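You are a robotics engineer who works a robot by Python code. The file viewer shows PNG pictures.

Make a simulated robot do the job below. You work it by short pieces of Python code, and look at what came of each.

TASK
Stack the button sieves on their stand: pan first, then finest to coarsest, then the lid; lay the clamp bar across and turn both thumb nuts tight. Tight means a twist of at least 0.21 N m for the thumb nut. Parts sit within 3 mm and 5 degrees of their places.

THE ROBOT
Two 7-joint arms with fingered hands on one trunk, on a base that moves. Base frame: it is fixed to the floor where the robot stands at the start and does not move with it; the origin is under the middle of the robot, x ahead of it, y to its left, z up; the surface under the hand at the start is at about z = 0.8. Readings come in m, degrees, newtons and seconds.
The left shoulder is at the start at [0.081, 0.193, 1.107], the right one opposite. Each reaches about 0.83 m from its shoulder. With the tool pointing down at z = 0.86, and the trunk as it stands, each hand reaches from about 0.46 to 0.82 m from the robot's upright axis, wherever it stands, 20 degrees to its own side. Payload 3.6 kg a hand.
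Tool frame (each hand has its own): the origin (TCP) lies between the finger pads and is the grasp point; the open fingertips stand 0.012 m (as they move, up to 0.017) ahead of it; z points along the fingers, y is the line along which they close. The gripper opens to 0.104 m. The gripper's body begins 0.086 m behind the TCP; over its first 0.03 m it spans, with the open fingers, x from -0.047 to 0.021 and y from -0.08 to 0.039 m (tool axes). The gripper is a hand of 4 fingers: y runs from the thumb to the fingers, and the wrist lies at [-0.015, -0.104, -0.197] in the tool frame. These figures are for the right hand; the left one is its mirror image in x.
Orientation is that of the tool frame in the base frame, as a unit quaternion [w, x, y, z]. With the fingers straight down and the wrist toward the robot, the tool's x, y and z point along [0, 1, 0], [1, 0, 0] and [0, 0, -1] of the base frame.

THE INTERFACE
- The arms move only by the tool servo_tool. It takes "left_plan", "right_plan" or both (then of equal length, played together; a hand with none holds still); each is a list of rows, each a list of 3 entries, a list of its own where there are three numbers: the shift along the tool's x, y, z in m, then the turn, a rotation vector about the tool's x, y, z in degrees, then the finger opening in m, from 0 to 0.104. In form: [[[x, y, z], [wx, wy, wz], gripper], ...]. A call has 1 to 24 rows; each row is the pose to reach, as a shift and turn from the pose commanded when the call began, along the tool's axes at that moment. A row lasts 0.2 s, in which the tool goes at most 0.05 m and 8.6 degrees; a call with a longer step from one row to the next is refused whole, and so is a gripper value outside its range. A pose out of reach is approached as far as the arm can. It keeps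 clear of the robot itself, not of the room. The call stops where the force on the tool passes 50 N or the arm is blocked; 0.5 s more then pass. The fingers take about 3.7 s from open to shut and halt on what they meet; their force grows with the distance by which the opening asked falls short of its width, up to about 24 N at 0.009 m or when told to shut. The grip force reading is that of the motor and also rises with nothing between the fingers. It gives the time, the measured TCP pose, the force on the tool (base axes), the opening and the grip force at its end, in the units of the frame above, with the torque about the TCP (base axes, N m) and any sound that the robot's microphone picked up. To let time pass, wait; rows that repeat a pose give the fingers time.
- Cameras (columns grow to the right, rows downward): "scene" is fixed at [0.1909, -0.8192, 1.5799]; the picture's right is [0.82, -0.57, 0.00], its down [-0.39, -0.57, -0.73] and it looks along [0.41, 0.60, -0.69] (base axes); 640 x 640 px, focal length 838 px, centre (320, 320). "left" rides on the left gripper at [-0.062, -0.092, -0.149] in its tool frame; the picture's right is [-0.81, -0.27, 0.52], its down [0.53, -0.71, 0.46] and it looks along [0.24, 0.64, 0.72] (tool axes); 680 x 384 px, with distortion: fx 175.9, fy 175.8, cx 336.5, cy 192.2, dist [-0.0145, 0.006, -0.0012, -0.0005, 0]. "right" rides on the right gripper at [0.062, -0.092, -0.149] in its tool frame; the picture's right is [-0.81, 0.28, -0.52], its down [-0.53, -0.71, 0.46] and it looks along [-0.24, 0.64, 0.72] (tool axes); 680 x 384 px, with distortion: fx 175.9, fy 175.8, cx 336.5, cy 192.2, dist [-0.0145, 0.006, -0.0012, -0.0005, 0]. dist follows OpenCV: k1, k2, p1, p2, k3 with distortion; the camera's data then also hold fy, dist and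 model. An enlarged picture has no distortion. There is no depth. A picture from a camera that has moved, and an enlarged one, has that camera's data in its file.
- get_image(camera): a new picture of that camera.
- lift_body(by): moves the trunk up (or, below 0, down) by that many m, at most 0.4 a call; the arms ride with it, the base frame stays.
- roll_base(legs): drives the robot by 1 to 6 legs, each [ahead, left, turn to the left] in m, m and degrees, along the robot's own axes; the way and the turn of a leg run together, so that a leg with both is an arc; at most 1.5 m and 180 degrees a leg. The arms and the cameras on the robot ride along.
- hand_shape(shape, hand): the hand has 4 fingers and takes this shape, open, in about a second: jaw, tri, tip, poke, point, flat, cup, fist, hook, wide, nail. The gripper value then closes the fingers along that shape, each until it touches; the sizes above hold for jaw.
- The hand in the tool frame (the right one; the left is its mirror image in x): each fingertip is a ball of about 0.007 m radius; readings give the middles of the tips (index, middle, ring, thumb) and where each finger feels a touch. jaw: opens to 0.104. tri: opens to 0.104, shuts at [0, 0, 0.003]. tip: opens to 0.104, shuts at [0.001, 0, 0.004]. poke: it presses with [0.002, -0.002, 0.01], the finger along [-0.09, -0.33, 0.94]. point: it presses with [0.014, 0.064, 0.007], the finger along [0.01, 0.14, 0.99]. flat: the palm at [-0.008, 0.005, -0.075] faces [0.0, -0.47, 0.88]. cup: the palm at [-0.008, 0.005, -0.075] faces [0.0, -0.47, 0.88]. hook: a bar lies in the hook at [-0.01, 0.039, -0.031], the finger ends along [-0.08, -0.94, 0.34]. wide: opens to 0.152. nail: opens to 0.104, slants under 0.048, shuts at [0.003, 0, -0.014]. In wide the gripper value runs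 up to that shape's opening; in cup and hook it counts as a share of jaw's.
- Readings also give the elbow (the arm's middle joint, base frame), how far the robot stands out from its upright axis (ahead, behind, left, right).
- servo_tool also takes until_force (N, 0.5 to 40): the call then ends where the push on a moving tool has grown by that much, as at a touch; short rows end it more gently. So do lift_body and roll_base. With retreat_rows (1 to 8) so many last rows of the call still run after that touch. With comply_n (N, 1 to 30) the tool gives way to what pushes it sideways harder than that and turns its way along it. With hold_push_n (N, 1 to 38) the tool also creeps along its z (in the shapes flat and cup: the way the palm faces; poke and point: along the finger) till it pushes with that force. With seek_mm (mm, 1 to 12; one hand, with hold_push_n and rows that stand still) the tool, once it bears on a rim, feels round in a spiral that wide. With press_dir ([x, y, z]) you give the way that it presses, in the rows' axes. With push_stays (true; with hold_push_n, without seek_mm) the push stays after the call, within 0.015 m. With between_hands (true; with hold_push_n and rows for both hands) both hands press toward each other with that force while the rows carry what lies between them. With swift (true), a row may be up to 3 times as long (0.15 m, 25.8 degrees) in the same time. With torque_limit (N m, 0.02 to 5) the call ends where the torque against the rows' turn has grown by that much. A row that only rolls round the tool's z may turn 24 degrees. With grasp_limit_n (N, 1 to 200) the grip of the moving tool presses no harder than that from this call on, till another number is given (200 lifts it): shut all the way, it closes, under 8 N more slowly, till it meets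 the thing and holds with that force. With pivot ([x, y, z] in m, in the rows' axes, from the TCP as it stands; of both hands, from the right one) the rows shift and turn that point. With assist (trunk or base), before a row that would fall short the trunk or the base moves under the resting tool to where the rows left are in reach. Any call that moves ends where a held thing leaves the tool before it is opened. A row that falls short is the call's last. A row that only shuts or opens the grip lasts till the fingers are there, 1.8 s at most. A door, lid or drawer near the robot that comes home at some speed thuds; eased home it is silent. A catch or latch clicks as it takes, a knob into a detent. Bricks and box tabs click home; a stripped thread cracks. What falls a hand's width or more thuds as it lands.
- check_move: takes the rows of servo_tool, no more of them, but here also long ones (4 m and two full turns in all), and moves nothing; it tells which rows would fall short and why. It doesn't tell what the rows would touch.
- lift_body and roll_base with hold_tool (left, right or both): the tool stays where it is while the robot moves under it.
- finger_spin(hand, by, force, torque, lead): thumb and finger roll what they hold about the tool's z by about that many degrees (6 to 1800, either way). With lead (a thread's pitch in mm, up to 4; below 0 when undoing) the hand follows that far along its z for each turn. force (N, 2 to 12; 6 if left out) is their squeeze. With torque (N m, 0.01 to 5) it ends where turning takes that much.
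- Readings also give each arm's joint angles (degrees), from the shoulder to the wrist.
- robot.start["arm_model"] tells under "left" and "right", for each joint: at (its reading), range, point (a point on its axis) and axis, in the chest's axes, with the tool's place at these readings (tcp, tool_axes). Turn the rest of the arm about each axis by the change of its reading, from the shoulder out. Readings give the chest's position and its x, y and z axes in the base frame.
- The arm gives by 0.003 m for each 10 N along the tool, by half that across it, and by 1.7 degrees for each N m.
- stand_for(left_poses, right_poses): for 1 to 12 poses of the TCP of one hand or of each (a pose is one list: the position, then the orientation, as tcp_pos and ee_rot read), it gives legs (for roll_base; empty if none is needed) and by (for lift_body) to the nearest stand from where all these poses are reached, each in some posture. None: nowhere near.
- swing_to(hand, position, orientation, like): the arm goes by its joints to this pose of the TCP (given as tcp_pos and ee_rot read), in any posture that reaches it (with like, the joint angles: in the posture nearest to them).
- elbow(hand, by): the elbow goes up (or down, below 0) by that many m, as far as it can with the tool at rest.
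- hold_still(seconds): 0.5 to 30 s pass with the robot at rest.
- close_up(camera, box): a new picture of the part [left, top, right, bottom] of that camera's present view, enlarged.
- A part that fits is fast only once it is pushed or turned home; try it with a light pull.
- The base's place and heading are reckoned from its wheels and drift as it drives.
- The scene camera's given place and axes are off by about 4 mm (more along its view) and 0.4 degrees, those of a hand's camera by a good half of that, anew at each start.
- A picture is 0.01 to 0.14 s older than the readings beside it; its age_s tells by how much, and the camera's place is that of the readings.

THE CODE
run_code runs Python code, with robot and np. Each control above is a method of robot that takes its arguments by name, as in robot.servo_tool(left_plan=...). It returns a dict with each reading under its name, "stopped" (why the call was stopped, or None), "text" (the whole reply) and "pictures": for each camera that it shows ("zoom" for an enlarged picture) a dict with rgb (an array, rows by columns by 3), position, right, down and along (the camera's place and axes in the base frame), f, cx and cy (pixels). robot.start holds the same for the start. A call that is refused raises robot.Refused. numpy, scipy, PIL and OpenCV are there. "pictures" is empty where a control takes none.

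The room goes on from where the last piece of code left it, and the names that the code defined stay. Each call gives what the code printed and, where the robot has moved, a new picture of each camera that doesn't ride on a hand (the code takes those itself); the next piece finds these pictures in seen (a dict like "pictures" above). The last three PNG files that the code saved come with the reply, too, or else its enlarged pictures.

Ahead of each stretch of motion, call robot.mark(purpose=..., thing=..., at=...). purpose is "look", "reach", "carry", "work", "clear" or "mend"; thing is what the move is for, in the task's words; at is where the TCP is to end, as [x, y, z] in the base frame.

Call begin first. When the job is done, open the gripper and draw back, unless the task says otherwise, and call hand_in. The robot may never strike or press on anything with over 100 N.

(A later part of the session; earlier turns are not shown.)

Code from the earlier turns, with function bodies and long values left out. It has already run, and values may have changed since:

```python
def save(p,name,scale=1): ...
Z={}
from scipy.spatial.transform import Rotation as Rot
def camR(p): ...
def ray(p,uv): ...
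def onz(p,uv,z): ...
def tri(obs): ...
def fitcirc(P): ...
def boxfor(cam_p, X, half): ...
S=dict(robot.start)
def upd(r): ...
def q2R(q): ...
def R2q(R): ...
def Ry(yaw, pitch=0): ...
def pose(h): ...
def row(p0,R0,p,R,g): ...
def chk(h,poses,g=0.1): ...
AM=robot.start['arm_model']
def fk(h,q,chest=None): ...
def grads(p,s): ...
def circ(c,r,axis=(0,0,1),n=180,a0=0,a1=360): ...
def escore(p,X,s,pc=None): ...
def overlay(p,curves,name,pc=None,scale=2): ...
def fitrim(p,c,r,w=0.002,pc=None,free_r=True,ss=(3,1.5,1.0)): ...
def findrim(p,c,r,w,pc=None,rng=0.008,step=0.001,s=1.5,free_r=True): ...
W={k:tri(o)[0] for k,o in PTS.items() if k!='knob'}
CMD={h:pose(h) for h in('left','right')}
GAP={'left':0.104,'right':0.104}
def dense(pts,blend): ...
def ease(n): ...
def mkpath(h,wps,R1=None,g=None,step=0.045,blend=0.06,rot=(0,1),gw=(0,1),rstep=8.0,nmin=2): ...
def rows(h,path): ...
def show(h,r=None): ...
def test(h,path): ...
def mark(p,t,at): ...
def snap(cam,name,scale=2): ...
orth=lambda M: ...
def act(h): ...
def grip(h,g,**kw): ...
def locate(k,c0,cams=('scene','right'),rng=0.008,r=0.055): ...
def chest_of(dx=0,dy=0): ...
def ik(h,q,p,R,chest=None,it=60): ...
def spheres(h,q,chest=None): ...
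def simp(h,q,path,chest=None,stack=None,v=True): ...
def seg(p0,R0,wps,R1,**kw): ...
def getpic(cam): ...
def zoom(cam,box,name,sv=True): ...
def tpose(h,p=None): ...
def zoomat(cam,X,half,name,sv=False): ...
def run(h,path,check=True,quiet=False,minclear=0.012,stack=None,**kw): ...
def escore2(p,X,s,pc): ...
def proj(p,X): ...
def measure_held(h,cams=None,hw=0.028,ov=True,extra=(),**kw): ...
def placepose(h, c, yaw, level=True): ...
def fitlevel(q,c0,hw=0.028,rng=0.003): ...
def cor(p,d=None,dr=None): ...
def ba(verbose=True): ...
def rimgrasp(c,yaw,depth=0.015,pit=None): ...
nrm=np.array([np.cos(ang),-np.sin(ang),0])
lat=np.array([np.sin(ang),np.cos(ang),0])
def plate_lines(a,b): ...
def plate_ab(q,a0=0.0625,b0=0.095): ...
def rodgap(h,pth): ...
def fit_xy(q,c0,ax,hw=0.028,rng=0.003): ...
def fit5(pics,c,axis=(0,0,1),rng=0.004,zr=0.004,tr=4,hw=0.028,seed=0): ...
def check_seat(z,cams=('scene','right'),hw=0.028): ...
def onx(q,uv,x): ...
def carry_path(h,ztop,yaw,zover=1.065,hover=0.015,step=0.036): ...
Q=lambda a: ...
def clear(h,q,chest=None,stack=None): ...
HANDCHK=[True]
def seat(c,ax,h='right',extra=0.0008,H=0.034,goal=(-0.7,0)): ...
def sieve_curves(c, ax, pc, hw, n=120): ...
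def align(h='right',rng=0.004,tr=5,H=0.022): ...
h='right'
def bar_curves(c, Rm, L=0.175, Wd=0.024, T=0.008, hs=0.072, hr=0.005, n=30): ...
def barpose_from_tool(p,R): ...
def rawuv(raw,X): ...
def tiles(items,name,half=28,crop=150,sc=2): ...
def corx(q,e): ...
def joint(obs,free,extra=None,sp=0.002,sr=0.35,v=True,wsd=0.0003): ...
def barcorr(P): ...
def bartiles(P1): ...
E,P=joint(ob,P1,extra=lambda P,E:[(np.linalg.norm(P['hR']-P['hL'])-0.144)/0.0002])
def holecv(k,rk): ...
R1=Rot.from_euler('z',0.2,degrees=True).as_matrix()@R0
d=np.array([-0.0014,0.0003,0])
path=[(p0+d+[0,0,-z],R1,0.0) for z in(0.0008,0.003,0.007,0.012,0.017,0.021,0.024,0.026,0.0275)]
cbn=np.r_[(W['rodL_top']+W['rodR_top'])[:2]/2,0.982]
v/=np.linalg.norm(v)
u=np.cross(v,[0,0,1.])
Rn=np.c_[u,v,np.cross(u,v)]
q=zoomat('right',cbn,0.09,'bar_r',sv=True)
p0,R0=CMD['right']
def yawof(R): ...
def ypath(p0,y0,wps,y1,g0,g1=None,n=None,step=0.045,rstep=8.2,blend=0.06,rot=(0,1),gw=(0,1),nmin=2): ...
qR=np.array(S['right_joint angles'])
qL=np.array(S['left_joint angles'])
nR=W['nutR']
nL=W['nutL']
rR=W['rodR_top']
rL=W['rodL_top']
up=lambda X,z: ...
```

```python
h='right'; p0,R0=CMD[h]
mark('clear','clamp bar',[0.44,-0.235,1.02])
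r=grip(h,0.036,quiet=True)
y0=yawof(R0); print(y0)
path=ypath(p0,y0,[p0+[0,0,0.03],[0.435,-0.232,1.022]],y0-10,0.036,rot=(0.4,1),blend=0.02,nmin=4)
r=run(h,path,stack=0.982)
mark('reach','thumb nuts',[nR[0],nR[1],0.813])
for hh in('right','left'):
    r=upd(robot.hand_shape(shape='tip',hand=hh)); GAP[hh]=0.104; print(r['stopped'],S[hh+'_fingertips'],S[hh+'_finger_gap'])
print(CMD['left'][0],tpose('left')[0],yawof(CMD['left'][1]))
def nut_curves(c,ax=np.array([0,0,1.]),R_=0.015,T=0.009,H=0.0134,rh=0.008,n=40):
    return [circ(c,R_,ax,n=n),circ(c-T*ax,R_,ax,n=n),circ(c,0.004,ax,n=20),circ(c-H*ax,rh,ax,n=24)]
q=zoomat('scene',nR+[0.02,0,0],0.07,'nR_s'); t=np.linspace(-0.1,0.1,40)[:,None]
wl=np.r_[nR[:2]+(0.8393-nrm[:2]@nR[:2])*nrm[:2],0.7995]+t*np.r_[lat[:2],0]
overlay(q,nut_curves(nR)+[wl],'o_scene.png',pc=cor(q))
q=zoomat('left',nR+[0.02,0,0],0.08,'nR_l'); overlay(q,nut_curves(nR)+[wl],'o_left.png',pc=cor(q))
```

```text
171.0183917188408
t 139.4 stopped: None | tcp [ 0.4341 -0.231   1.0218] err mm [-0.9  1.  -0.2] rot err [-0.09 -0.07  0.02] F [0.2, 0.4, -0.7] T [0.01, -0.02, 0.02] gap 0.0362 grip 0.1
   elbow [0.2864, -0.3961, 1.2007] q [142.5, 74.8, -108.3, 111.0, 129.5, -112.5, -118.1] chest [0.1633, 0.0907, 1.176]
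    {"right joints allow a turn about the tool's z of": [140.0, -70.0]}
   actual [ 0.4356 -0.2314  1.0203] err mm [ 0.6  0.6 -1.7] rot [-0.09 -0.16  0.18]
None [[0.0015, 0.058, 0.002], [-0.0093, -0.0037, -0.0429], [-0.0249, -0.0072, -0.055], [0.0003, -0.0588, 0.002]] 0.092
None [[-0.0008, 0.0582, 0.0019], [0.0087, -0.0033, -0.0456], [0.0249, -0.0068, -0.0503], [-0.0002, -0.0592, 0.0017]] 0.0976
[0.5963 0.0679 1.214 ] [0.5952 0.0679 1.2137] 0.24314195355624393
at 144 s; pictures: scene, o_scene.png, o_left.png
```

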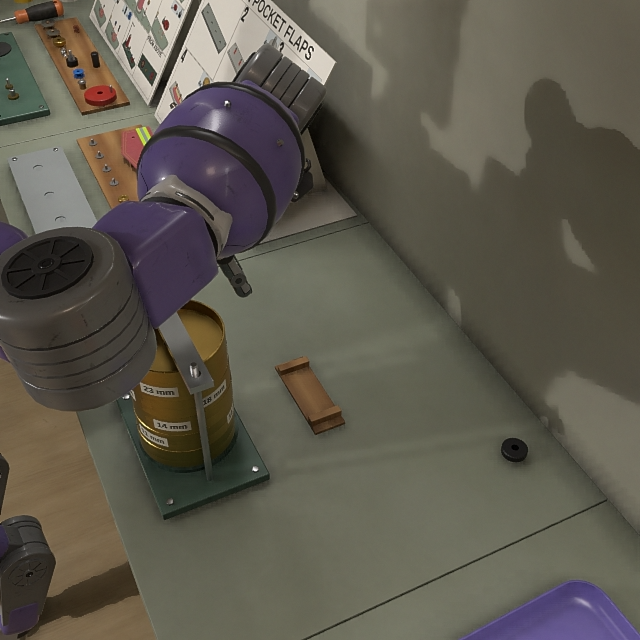

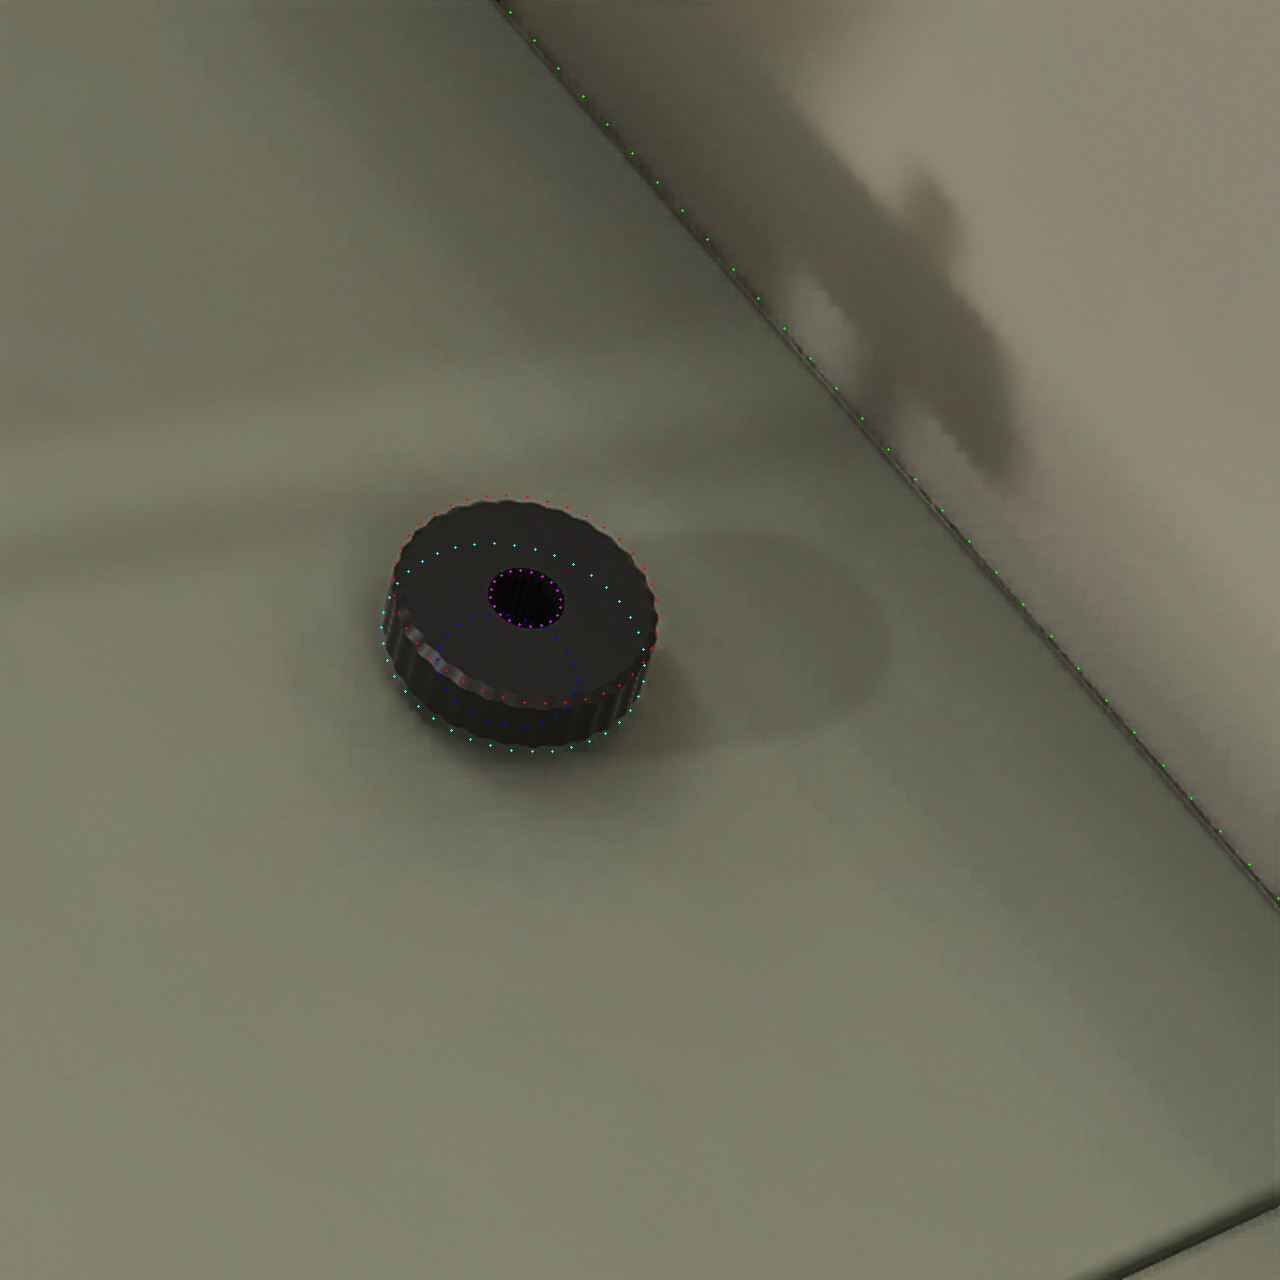

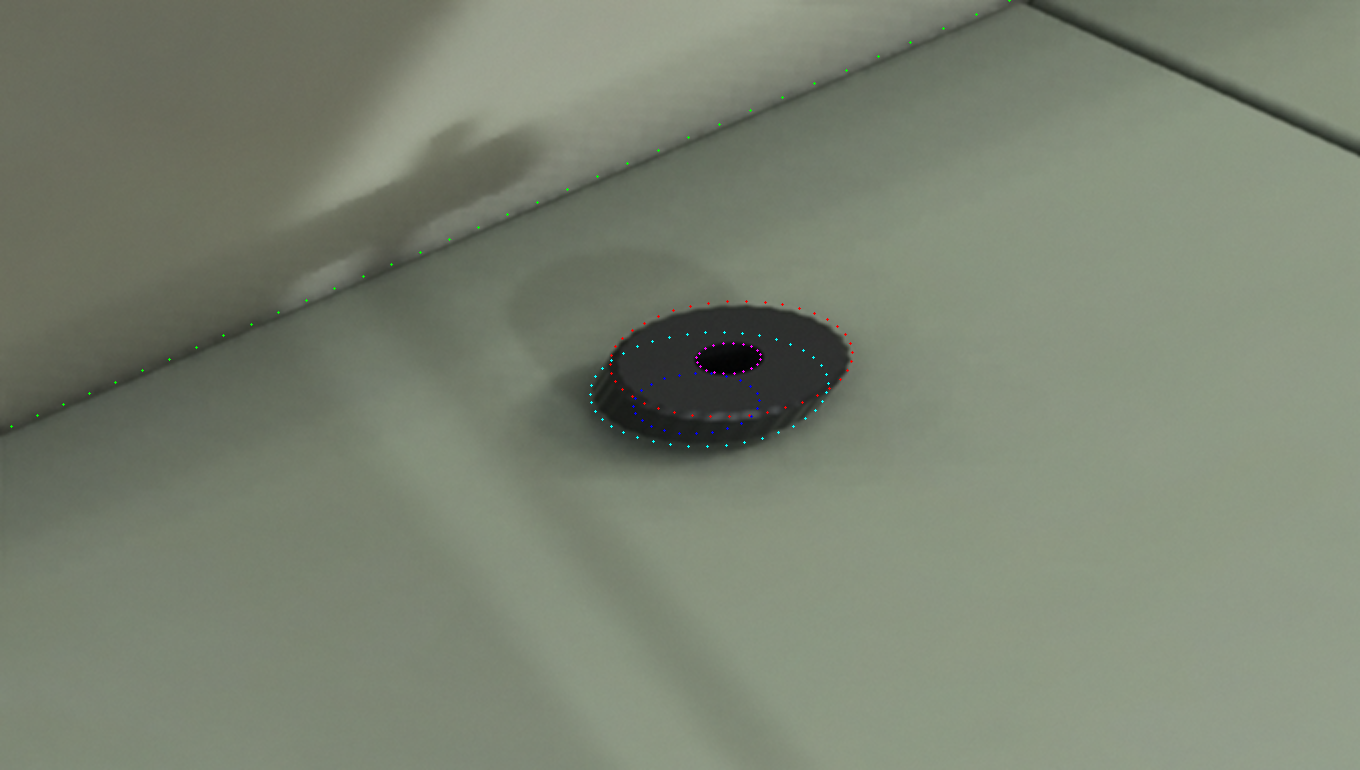

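```python
def wallclear(h,q): return min(0.8393-nrm[:2]@c[:2]-r for c,r in spheres(h,q))
def handsph(h,q):
    p,R,_,_=fk(h,q); s=1 if h=='right' else -1
    return [(p+R@np.array([s*x,y,z]),r_) for x,y,z,r_ in((-0.012,-0.01,-0.09,0.036),(-0.012,0.015,-0.07,0.036),(-0.012,0.025,-0.035,0.032),(0,0.025,-0.005,0.02),(0,-0.02,0,0.01),(0,-0.028,-0.025,0.012),(0.003,-0.035,-0.06,0.02))]
def armgap(ql,qr): return min(np.linalg.norm(a-b)-ra-rb for a,ra in spheres('left',ql)+handsph('left',ql) for b,rb in spheres('right',qr)+handsph('right',qr))
def sim2(pl,pr,v=False):
    ql=np.array(S['left_joint angles']); qr=np.array(S['right_joint angles']); m=[]
    for i in range(len(pl or pr)):
        el=er=0
        if pl: ql,el=ik('left',ql,*pl[i][:2])
        if pr: qr,er=ik('right',qr,*pr[i][:2])
        m.append([armgap(ql,qr),wallclear('right',qr),clear('left',ql,None,0.982),clear('right',qr,None,0.982),-el,-er])
        if v: print(np.round(m[-1],3),ql.round(0),qr.round(0))
    print('armgap wall clL clR errL errR',np.min(m,0).round(3),ql.round(0),qr.round(0))
    kw={}
    if pl: kw['left_plan']=rows('left',pl)
    if pr: kw['right_plan']=rows('right',pr)
    t=robot.check_move(**kw)['text']; print(t); return t
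def run2(pl,pr,**kw):
    r=upd(robot.servo_tool(left_plan=rows('left',pl),right_plan=rows('right',pr),**kw))
    for h,pp in(('left',pl),('right',pr)):
        GAP[h]=pp[-1][2]; CMD[h]=pp[-1][:2]; show(h,r); act(h)
        if r['stopped']: CMD[h]=tpose(h)
    return r
N3=np.r_[nrm[:2],0]
pr=ypath(CMD['right'][0],yawof(CMD['right'][1]),[up([0.53,-0.30],1.035),up(nR-0.035*N3,0.92),up(nR-0.012*N3,0.845)],-20,0.104,0.044,rstep=14,rot=(0,0.8),gw=(0,0.8))
n=len(pr); print(n)
pl=ypath(CMD['left'][0],yawof(CMD['left'][1]),[up(nL+[0.01,0.005,0],0.92),up(nL,0.845)],-50,0.104,0.044,n=n,rot=(0,0.8),gw=(0,0.8))
for a,b in zip(pl,pr): print(a[0].round(3),round(yawof(a[1])),b[0].round(3),round(yawof(b[1])),round(b[2],3))
sim2(pl,pr,True)
```

```text
19
[0.593 0.066 1.207] -1 [ 0.441 -0.237  1.023] 157 0.103
[0.585 0.063 1.193] -4 [ 0.456 -0.247  1.025] 147 0.1
[0.574 0.058 1.171] -7 [ 0.476 -0.262  1.028] 134 0.095
[0.562 0.053 1.15 ] -11 [ 0.497 -0.277  1.03 ] 120 0.091
[0.551 0.048 1.128] -15 [ 0.517 -0.292  1.028] 107 0.086
[0.54  0.043 1.107] -19 [ 0.536 -0.308  1.023] 93 0.082
[0.528 0.038 1.085] -22 [ 0.554 -0.324  1.015] 80 0.077
[0.517 0.033 1.064] -26 [ 0.571 -0.34   1.004] 66 0.073
[0.506 0.028 1.042] -30 [ 0.587 -0.356  0.992] 53 0.068
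[0.494 0.023 1.021] -34 [ 0.603 -0.372  0.98 ] 39 0.064
[0.483 0.018 1.   ] -37 [ 0.619 -0.387  0.968] 26 0.059
[0.472 0.013 0.978] -41 [ 0.635 -0.403  0.955] 12 0.055
[0.461 0.008 0.956] -45 [ 0.651 -0.419  0.943] -1 0.05
[0.451 0.004 0.934] -49 [ 0.666 -0.432  0.927] -15 0.046
[0.444 0.    0.911] -50 [ 0.68  -0.442  0.908] -20 0.044
[ 0.438 -0.002  0.887] -50 [ 0.691 -0.449  0.886] -20 0.044
[ 0.434 -0.004  0.864] -50 [ 0.699 -0.452  0.864] -20 0.044
[ 0.432 -0.005  0.85 ] -50 [ 0.703 -0.452  0.85 ] -20 0.044
[ 0.431 -0.006  0.845] -50 [ 0.705 -0.453  0.845] -20 0.044
[ 0.236  0.211  0.377  0.118 -0.    -0.   ] [ 132.   13.  -61.   98.   69. -114.   73.] [ 142.   75. -108.  108.  130. -112. -117.]
[ 0.257  0.2    0.363  0.123 -0.    -0.   ] [ 130.   14.  -61.  102.   69. -113.   74.] [ 143.   75. -109.  103.  131. -110. -113.]
[ 0.275  0.188  0.342  0.132 -0.    -0.   ] [ 128.   15.  -61.  106.   69. -112.   74.] [ 143.   76. -109.   97.  132. -108. -107.]
[ 0.267  0.181  0.322  0.144 -0.    -0.   ] [ 125.   16.  -62.  111.   68. -110.   74.] [ 143.   77. -109.   91.  132. -104. -101.]
[ 0.266  0.179  0.302  0.155 -0.    -0.   ] [ 122.   16.  -62.  115.   68. -108.   74.] [ 143.   77. -109.   86.  132.  -99.  -94.]
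[ 0.27   0.181  0.283  0.165 -0.    -0.   ] [ 120.   17.  -64.  119.   66. -106.   73.] [ 143.   78. -110.   83.  131.  -94.  -87.]
[ 0.266  0.185  0.264  0.171 -0.    -0.   ] [ 117.   18.  -65.  122.   65. -103.   72.] [ 142.   80. -110.   81.  130.  -87.  -79.]
[ 0.261  0.187  0.246  0.176 -0.    -0.   ] [ 114.   18.  -67.  125.   63. -101.   71.] [ 142.   81. -111.   80.  128.  -79.  -70.]
[ 0.258  0.178  0.229  0.176 -0.    -0.   ] [112.  19. -69. 128.  60. -99.  70.] [ 141.   83. -112.   81.  124.  -71.  -60.]
[ 0.254  0.17   0.213  0.165 -0.    -0.   ] [109.  19. -71. 130.  58. -96.  69.] [ 141.   84. -114.   81.  119.  -63.  -48.]
[ 0.252  0.16   0.198  0.159 -0.    -0.   ] [107.  19. -74. 132.  55. -93.  67.] [ 140.   84. -115.   82.  113.  -55.  -34.]
[ 0.249  0.149  0.184  0.157 -0.    -0.   ] [105.  20. -76. 133.  52. -91.  65.] [ 140.   83. -117.   83.  104.  -49.  -17.]
[ 0.248  0.136  0.172  0.149 -0.    -0.   ] [102.  20. -79. 134.  49. -88.  63.] [ 139.   80. -120.   82.   93.  -44.    3.]
[ 0.248  0.122  0.162  0.14  -0.    -0.   ] [100.  20. -82. 134.  46. -84.  60.] [ 138.   77. -122.   80.   82.  -43.   25.]
[ 0.245  0.108  0.155  0.134 -0.    -0.   ] [ 97.  20. -86. 134.  41. -82.  60.] [ 134.   73. -124.   75.   81.  -40.   31.]
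[ 0.243  0.096  0.151  0.128 -0.    -0.   ] [ 94.  20. -89. 133.  37. -81.  60.] [ 130.   69. -124.   69.   85.  -35.   28.]
[ 0.244  0.087  0.149  0.121 -0.    -0.   ] [ 92.  20. -92. 132.  32. -80.  60.] [ 125.   66. -124.   65.   89.  -32.   26.]
[ 0.245  0.083  0.148  0.116 -0.    -0.   ] [ 91.  20. -93. 131.  30. -78.  61.] [ 123.   64. -124.   62.   91.  -30.   25.]
[ 0.245  0.081  0.148  0.114 -0.    -0.   ] [ 90.  20. -94. 130.  29. -78.  61.] [ 121.   64. -124.   61.   92.  -29.   24.]
armgap wall clL clR errL errR [ 0.236  0.081  0.148  0.114 -0.    -0.   ] [ 90.  20. -94. 130.  29. -78.  61.] [ 121.   64. -124.   61.   92.  -29.   24.]
right hand would fall short: row 15 (row 15: the arm is stretched; short by 0.022 m and 289.0 degrees; another posture of the arm reaches the last pose; with assist the robot looks for a place from which the rows are in reach)
left fingertips at the last pose, as now bent (base frame): [[0.468, -0.049, 0.843], [0.435, 0.004, 0.892], [0.445, 0.017, 0.9], [0.391, 0.041, 0.843]]
right fingertips at the last pose, as now bent (base frame): [[0.756, -0.475, 0.844], [0.695, -0.462, 0.893], [0.687, -0.476, 0.901], [0.646, -0.433, 0.845]]
at 146 s; pictures: scene
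```

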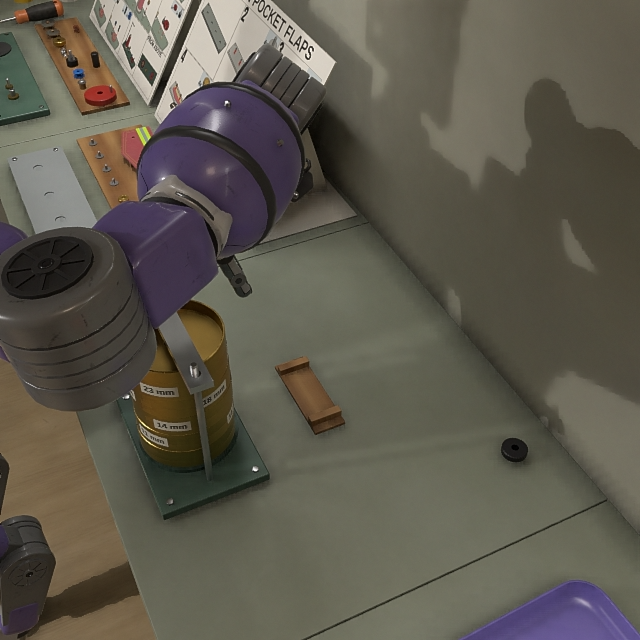

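```python
pr=ypath(CMD['right'][0],yawof(CMD['right'][1]),[up([0.53,-0.30],1.035),up(nR-0.035*N3,0.92),up(nR-0.012*N3,0.845)],-17.5,0.104,0.044,n=19,rot=(0,0.8),gw=(0,0.8))
print(rows('right',pr)[-1])
t=sim2(pl,pr)
if t.startswith('every row'):
    try: r=run2(pl,pr)
    except robot.Refused as e: print('refused',e)
```

```text
[[0.12073636373020873, -0.3270132140654971, 0.17700000000000005], [0.0, 0.0, 178.5183917188408], 0.044]
armgap wall clL clR errL errR [ 0.236  0.081  0.148  0.116 -0.    -0.   ] [ 90.  20. -94. 130.  29. -78.  61.] [ 121.   64. -123.   60.   96.  -28.   18.]
every row is in reach
left fingertips at the last pose, as now bent (base frame): [[0.468, -0.049, 0.843], [0.435, 0.004, 0.892], [0.445, 0.017, 0.9], [0.391, 0.041, 0.843]]
right fingertips at the last pose, as now bent (base frame): [[0.757, -0.473, 0.844], [0.695, -0.462, 0.893], [0.688, -0.476, 0.901], [0.645, -0.436, 0.845]]
refused row 2 steps farther than a row can; nothing moved
at 149 s; pictures: scene
```

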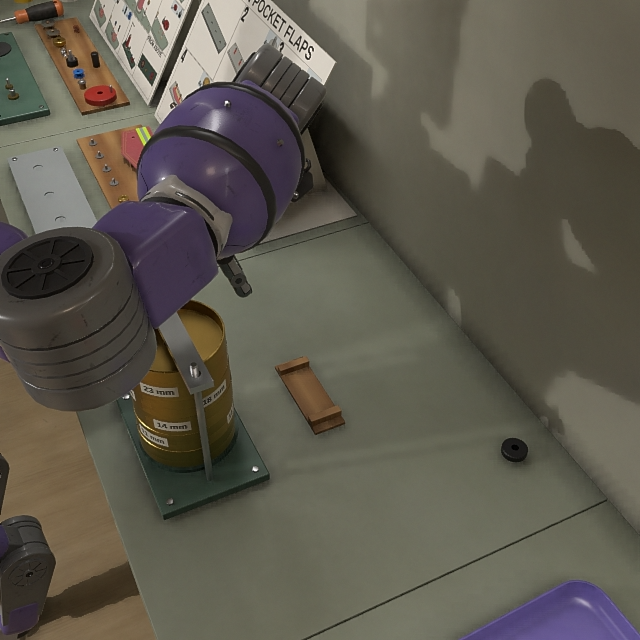

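```python
pr=ypath(CMD['right'][0],yawof(CMD['right'][1]),[up([0.53,-0.30],1.035),up(nR-0.04*N3,0.92),up(nR-0.012*N3,0.845)],-17.5,0.104,0.044,n=24,rot=(0,0.96),gw=(0,0.7))
pl=ypath(CMD['left'][0],yawof(CMD['left'][1]),[up(nL+[0.01,0.005,0],0.92),up(nL,0.845)],-50,0.104,0.044,n=24,rot=(0,0.8),gw=(0,0.7))
t=sim2(pl,pr)
if t.startswith('every row'):
    r=run2(pl,pr)
    for hh,X in(('left',nL),('right',nR)):
        print(S[hh+'_fingertips']); q=zoomat(hh,X+[0,0,0.015],0.05,'n_'+hh); overlay(q,nut_curves(X,T=0.008),'o_%s.png'%hh,pc=cor(q))
    p,R=tpose('right'); q=zoomat('scene',p+[0,0,0.02],0.07,'n_s'); pc=cor(q)
    T=p+np.array(S['right_fingertips'])@R.T; zz=np.linspace(-0.08,0.01,19)
    overlay(q,[np.vstack([circ(t,0.007,(t-pc['position'])/np.linalg.norm(t-pc['position']),n=24) for t in T[[0,3]]])]+[p+np.c_[zz*0+0.008,zz*0+y,zz]@R.T for y in(0.04,0.05,0.06)],'o_scene.png',pc=pc)
```

```text
armgap wall clL clR errL errR [ 0.233  0.081  0.148  0.118 -0.    -0.   ] [ 90.  20. -94. 130.  29. -78.  61.] [ 127.   61. -136.   60.  105.  -24.   16.]
every row is in reach
left fingertips at the last pose, as now bent (base frame): [[0.468, -0.049, 0.843], [0.435, 0.004, 0.892], [0.445, 0.017, 0.9], [0.391, 0.041, 0.843]]
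right fingertips at the last pose, as now bent (base frame): [[0.757, -0.473, 0.844], [0.695, -0.462, 0.893], [0.688, -0.476, 0.901], [0.645, -0.436, 0.845]]
t 156.4 stopped: None | tcp [ 0.4302 -0.0032  0.8433] err mm [-0.8  2.5 -1.7] rot err [ 0.23 -0.28 -0.01] F [0.1, 0.7, 0.1] T [-0.03, 0.02, 0.0] gap 0.044 grip 0.0
   elbow [0.4684, 0.3563, 1.0632] q [100.2, 18.8, -102.5, 130.8, 30.5, -73.2, 69.8] chest [0.1634, 0.0906, 1.1754]
    {"left joints allow a turn about the tool's z of": [50.0, -100.0], "right joints allow a turn about the tool's z of": [0.0, 0.0]}
   actual [ 0.4306 -0.0048  0.846 ] err mm [-0.4  0.9  1. ] rot [ 0.21 -0.16 -0.22]
t 156.4 stopped: None | tcp [ 0.7007 -0.455   0.8456] err mm [-4.3 -2.5  0.6] rot err [-0.09 -0.07 -0.07] F [-1.1, 0.4, -0.2] T [0.01, -0.04, 0.02] gap 0.044 grip 0.1
   elbow [0.3403, -0.3755, 1.1587] q [121.1, 65.0, -122.3, 61.0, 93.9, -28.7, 18.9] chest [0.1634, 0.0906, 1.1754]
    {"left joints allow a turn about the tool's z of": [50.0, -100.0], "right joints allow a turn about the tool's z of": [0.0, 0.0]}
   actual [ 0.7008 -0.4552  0.8451] err mm [-4.1 -2.6  0.1] rot [-0.28 -0.1   0.09]
[[-0.0002, 0.0288, 0.0041], [0.0089, -0.0044, -0.0475], [0.0245, -0.0068, -0.0556], [0.0001, -0.03, 0.0028]]
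[[0.0014, 0.0286, 0.0044], [-0.0091, -0.004, -0.047], [-0.0249, -0.0072, -0.055], [-0.0008, -0.03, 0.0036]]
at 156 s; pictures: scene, o_left.png, o_right.png, o_scene.png
```

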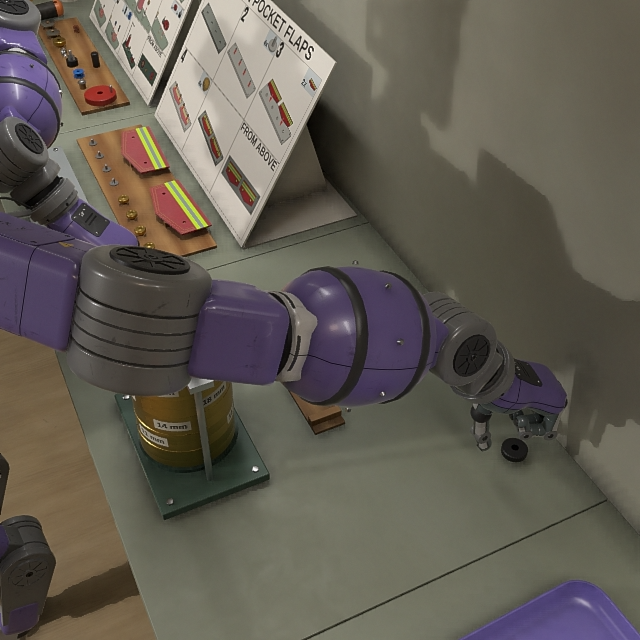

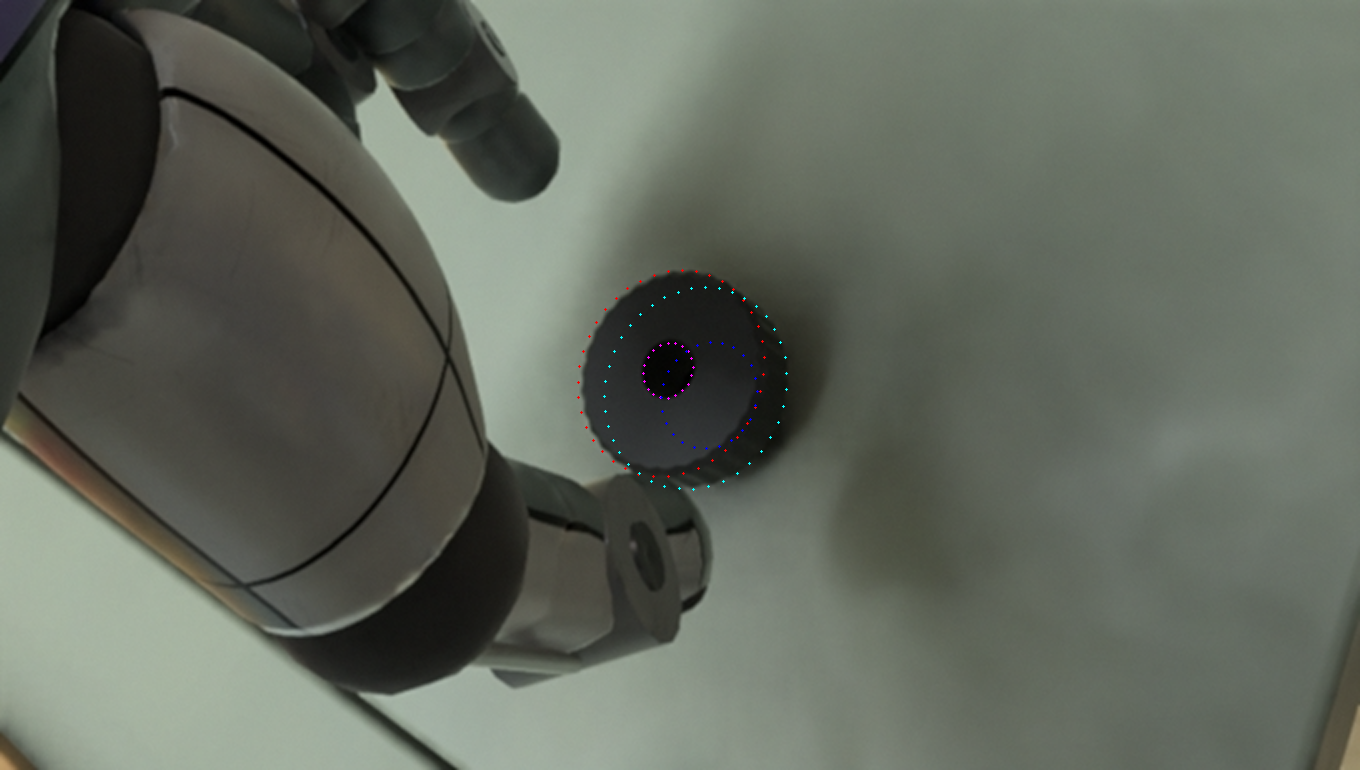

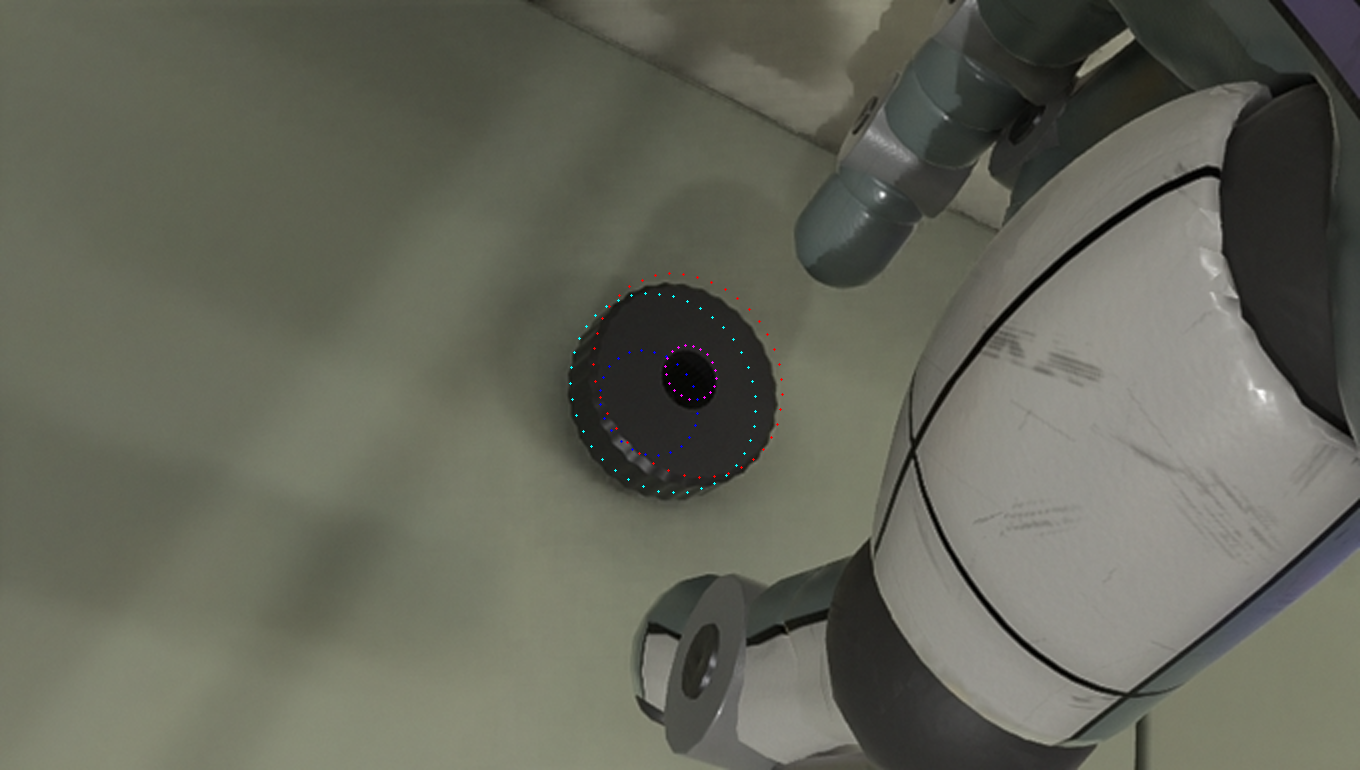

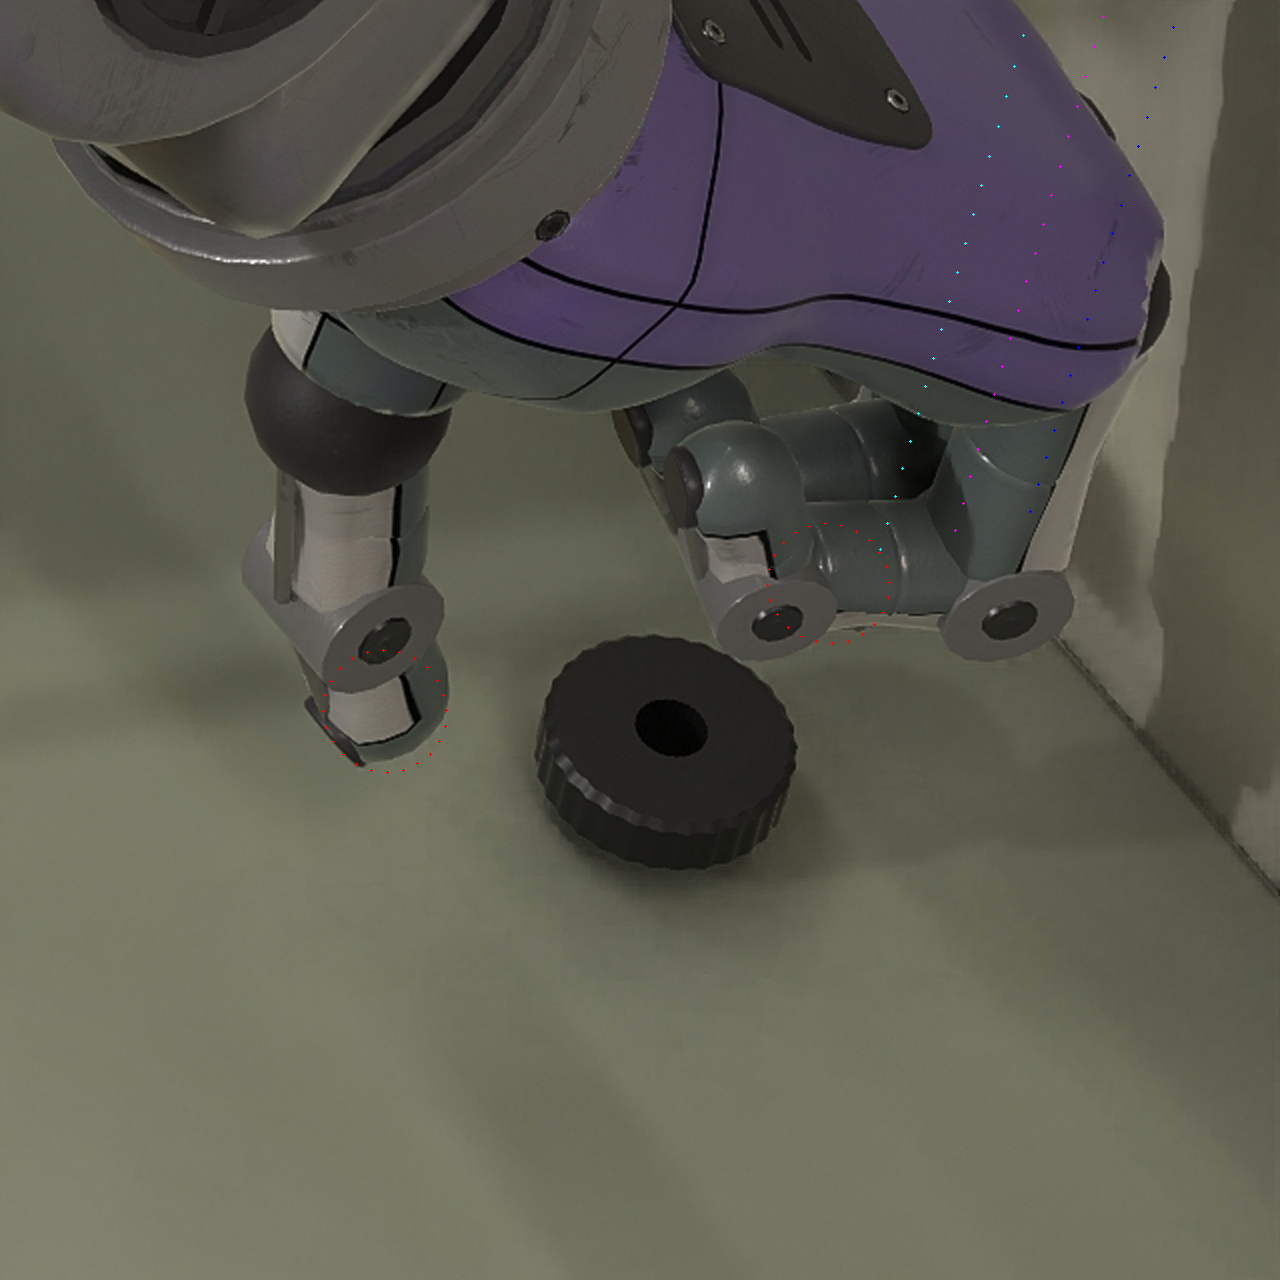

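```python
p,R=tpose('right'); q=Z['n_right']; pc=cor(q)
def onplane(pc,uv,X0,n_):
    d=pc['_R']@np.array([(uv[0]-pc['cx'])/pc['f'],(uv[1]-pc['cy'])/pc.get('fy',pc['f']),1]); return pc['position']+d*((X0-pc['position'])@n_)/(d@n_)
for nm,uv in(('pip',(952,2)),('dip',(866,115))):
    for x in(0.009,0.012,0.015): print(nm,(R.T@(onplane(pc,np.array(uv)/2,p+R[:,0]*x,R[:,0])-p)).round(4))
print('tip',(R.T@(onplane(pc,np.array([843,240])/2,p+R[:,2]*0.0044,R[:,2])-p)).round(4))
nRh=onz(pc,np.array([689.5,379])/2,0.8134); print(nRh,nRh-nR)
pl_,Rl_=tpose('left'); pcl=cor(Z['n_left']); nLh=onz(pcl,np.array([668,370])/2,0.8134); print(nLh,nLh-nL)
print('tipL',(Rl_.T@(onplane(pcl,np.array([513,155])/2,pl_+Rl_[:,2]*0.0041,Rl_[:,2])-pl_)).round(4))
```

```text
pip [ 0.009   0.0485 -0.0243]
pip [ 0.012   0.0407 -0.0313]
pip [ 0.015   0.033  -0.0383]
dip [ 0.009   0.0381 -0.0086]
dip [ 0.012   0.0309 -0.0164]
dip [ 0.015   0.0237 -0.0243]
tip [0.0012 0.0284 0.0044]
[ 0.7158 -0.4542  0.8134] [-0.001   0.0002 -0.    ]
[ 0.4311 -0.0058  0.8134] [ 0.0001 -0.0001 -0.    ]
tipL [0.0001 0.0273 0.0041]
at 156 s; pictures: none, as the robot has not moved
```

```python
def rel(h,target): # command that brings the measured TCP to target
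    return CMD[h][0]+np.array(target)-tpose(h)[0]
tR=rel('right',up((nRh+nR)/2-R@np.array([0.0005,-0.001,0]),0.8133)); tL=rel('left',up(nLh-Rl_@np.array([-0.0001,-0.0015,0]),0.8135))
pr=mkpath('right',[up(tR,0.828),tR],g=0.038,gw=(0.3,1),blend=0.012,nmin=5); pl=mkpath('left',[tL],g=0.038,gw=(0.3,1),nmin=5)
for a,b in zip(pl,pr): print(a[0].round(4),b[0].round(4),round(b[2],3))
t=sim2(pl,pr)
if t.startswith('every row'):
    r=run2(pl,pr)
    for hh,X in(('left',nL),('right',nR)):
        print(S[hh+'_fingertips']); q=zoomat(hh,X+[0,0,0.005],0.035,'n_'+hh); overlay(q,nut_curves(X,T=0.008),'o_%s.png'%hh,pc=cor(q))
        p,R=tpose(hh); print('nut in tool',R.T@(X-p))
    q=zoomat('scene',nR+[0,0,0.01],0.05,'n_s',sv=True)
```

```text
[ 0.4312 -0.0059  0.8413] [ 0.7079 -0.4525  0.842 ] 0.044
[ 0.4316 -0.0065  0.833 ] [ 0.7144 -0.4525  0.835 ] 0.043
[ 0.4321 -0.0072  0.8219] [ 0.7203 -0.4525  0.8239] 0.04
[ 0.4324 -0.0076  0.8151] [ 0.7212 -0.4525  0.8161] 0.039
[ 0.4325 -0.0078  0.8125] [ 0.7212 -0.4525  0.8132] 0.038
armgap wall clL clR errL errR [ 0.243  0.065  0.146  0.091 -0.    -0.   ] [  97.   18. -105.  127.   26.  -70.   70.] [ 112.   58. -118.   49.  104.  -26.   10.]
every row is in reach
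left fingertips at the last pose, as now bent (base frame): [[0.45, -0.029, 0.808], [0.436, 0.002, 0.859], [0.446, 0.015, 0.867], [0.412, 0.016, 0.809]]
right fingertips at the last pose, as now bent (base frame): [[0.746, -0.463, 0.81], [0.712, -0.462, 0.861], [0.704, -0.477, 0.869], [0.69, -0.446, 0.811]]
t 157.9 stopped: None | tcp [ 0.4322 -0.0064  0.8131] err mm [-0.3  1.4  0.6] rot err [ 0.12 -0.32 -0.01] F [0.5, -0.1, -0.1] T [0.03, 0.03, -0.03] gap 0.0391 grip 0.1
   elbow [0.4608, 0.3595, 1.0504] q [96.9, 18.5, -105.8, 126.9, 25.5, -69.9, 69.9] chest [0.1638, 0.0911, 1.1762]
    {"left joints allow a turn about the tool's z of": [50.0, -100.0], "right joints allow a turn about the tool's z of": [0.0, 0.0]}
   actual [ 0.4337 -0.0077  0.8118] err mm [ 1.2  0.1 -0.7] rot [ 0.23 -0.32 -0.18]
t 157.9 stopped: None | tcp [ 0.7186 -0.4548  0.8146] err mm [-2.6 -2.3  1.4] rot err [-0.18 -0.14 -0.48] F [-0.7, -0.1, 0.7] T [0.02, -0.01, 0.01] gap 0.038 grip 0.0
   elbow [0.3669, -0.3544, 1.1347] q [112.2, 58.7, -118.1, 50.3, 102.0, -26.1, 11.9] chest [0.1638, 0.0911, 1.1762]
    {"left joints allow a turn about the tool's z of": [50.0, -100.0], "right joints allow a turn about the tool's z of": [0.0, 0.0]}
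   actual [ 0.7189 -0.4552  0.8145] err mm [-2.4 -2.8  1.3] rot [-0.24 -0.07 -0.38]
[[-0.0001, 0.0255, 0.0046], [0.0092, -0.0035, -0.0481], [0.0245, -0.0068, -0.0556], [0.0004, -0.0256, 0.0029]]
nut in tool [-0.0008 -0.0032 -0.0017]
[[0.0011, 0.025, 0.0037], [-0.0091, -0.004, -0.047], [-0.0249, -0.0072, -0.055], [0.0007, -0.0269, 0.003]]
nut in tool [ 0.0002 -0.0022  0.001 ]
at 158 s; pictures: scene, o_left.png, o_right.png, n_s.png
```

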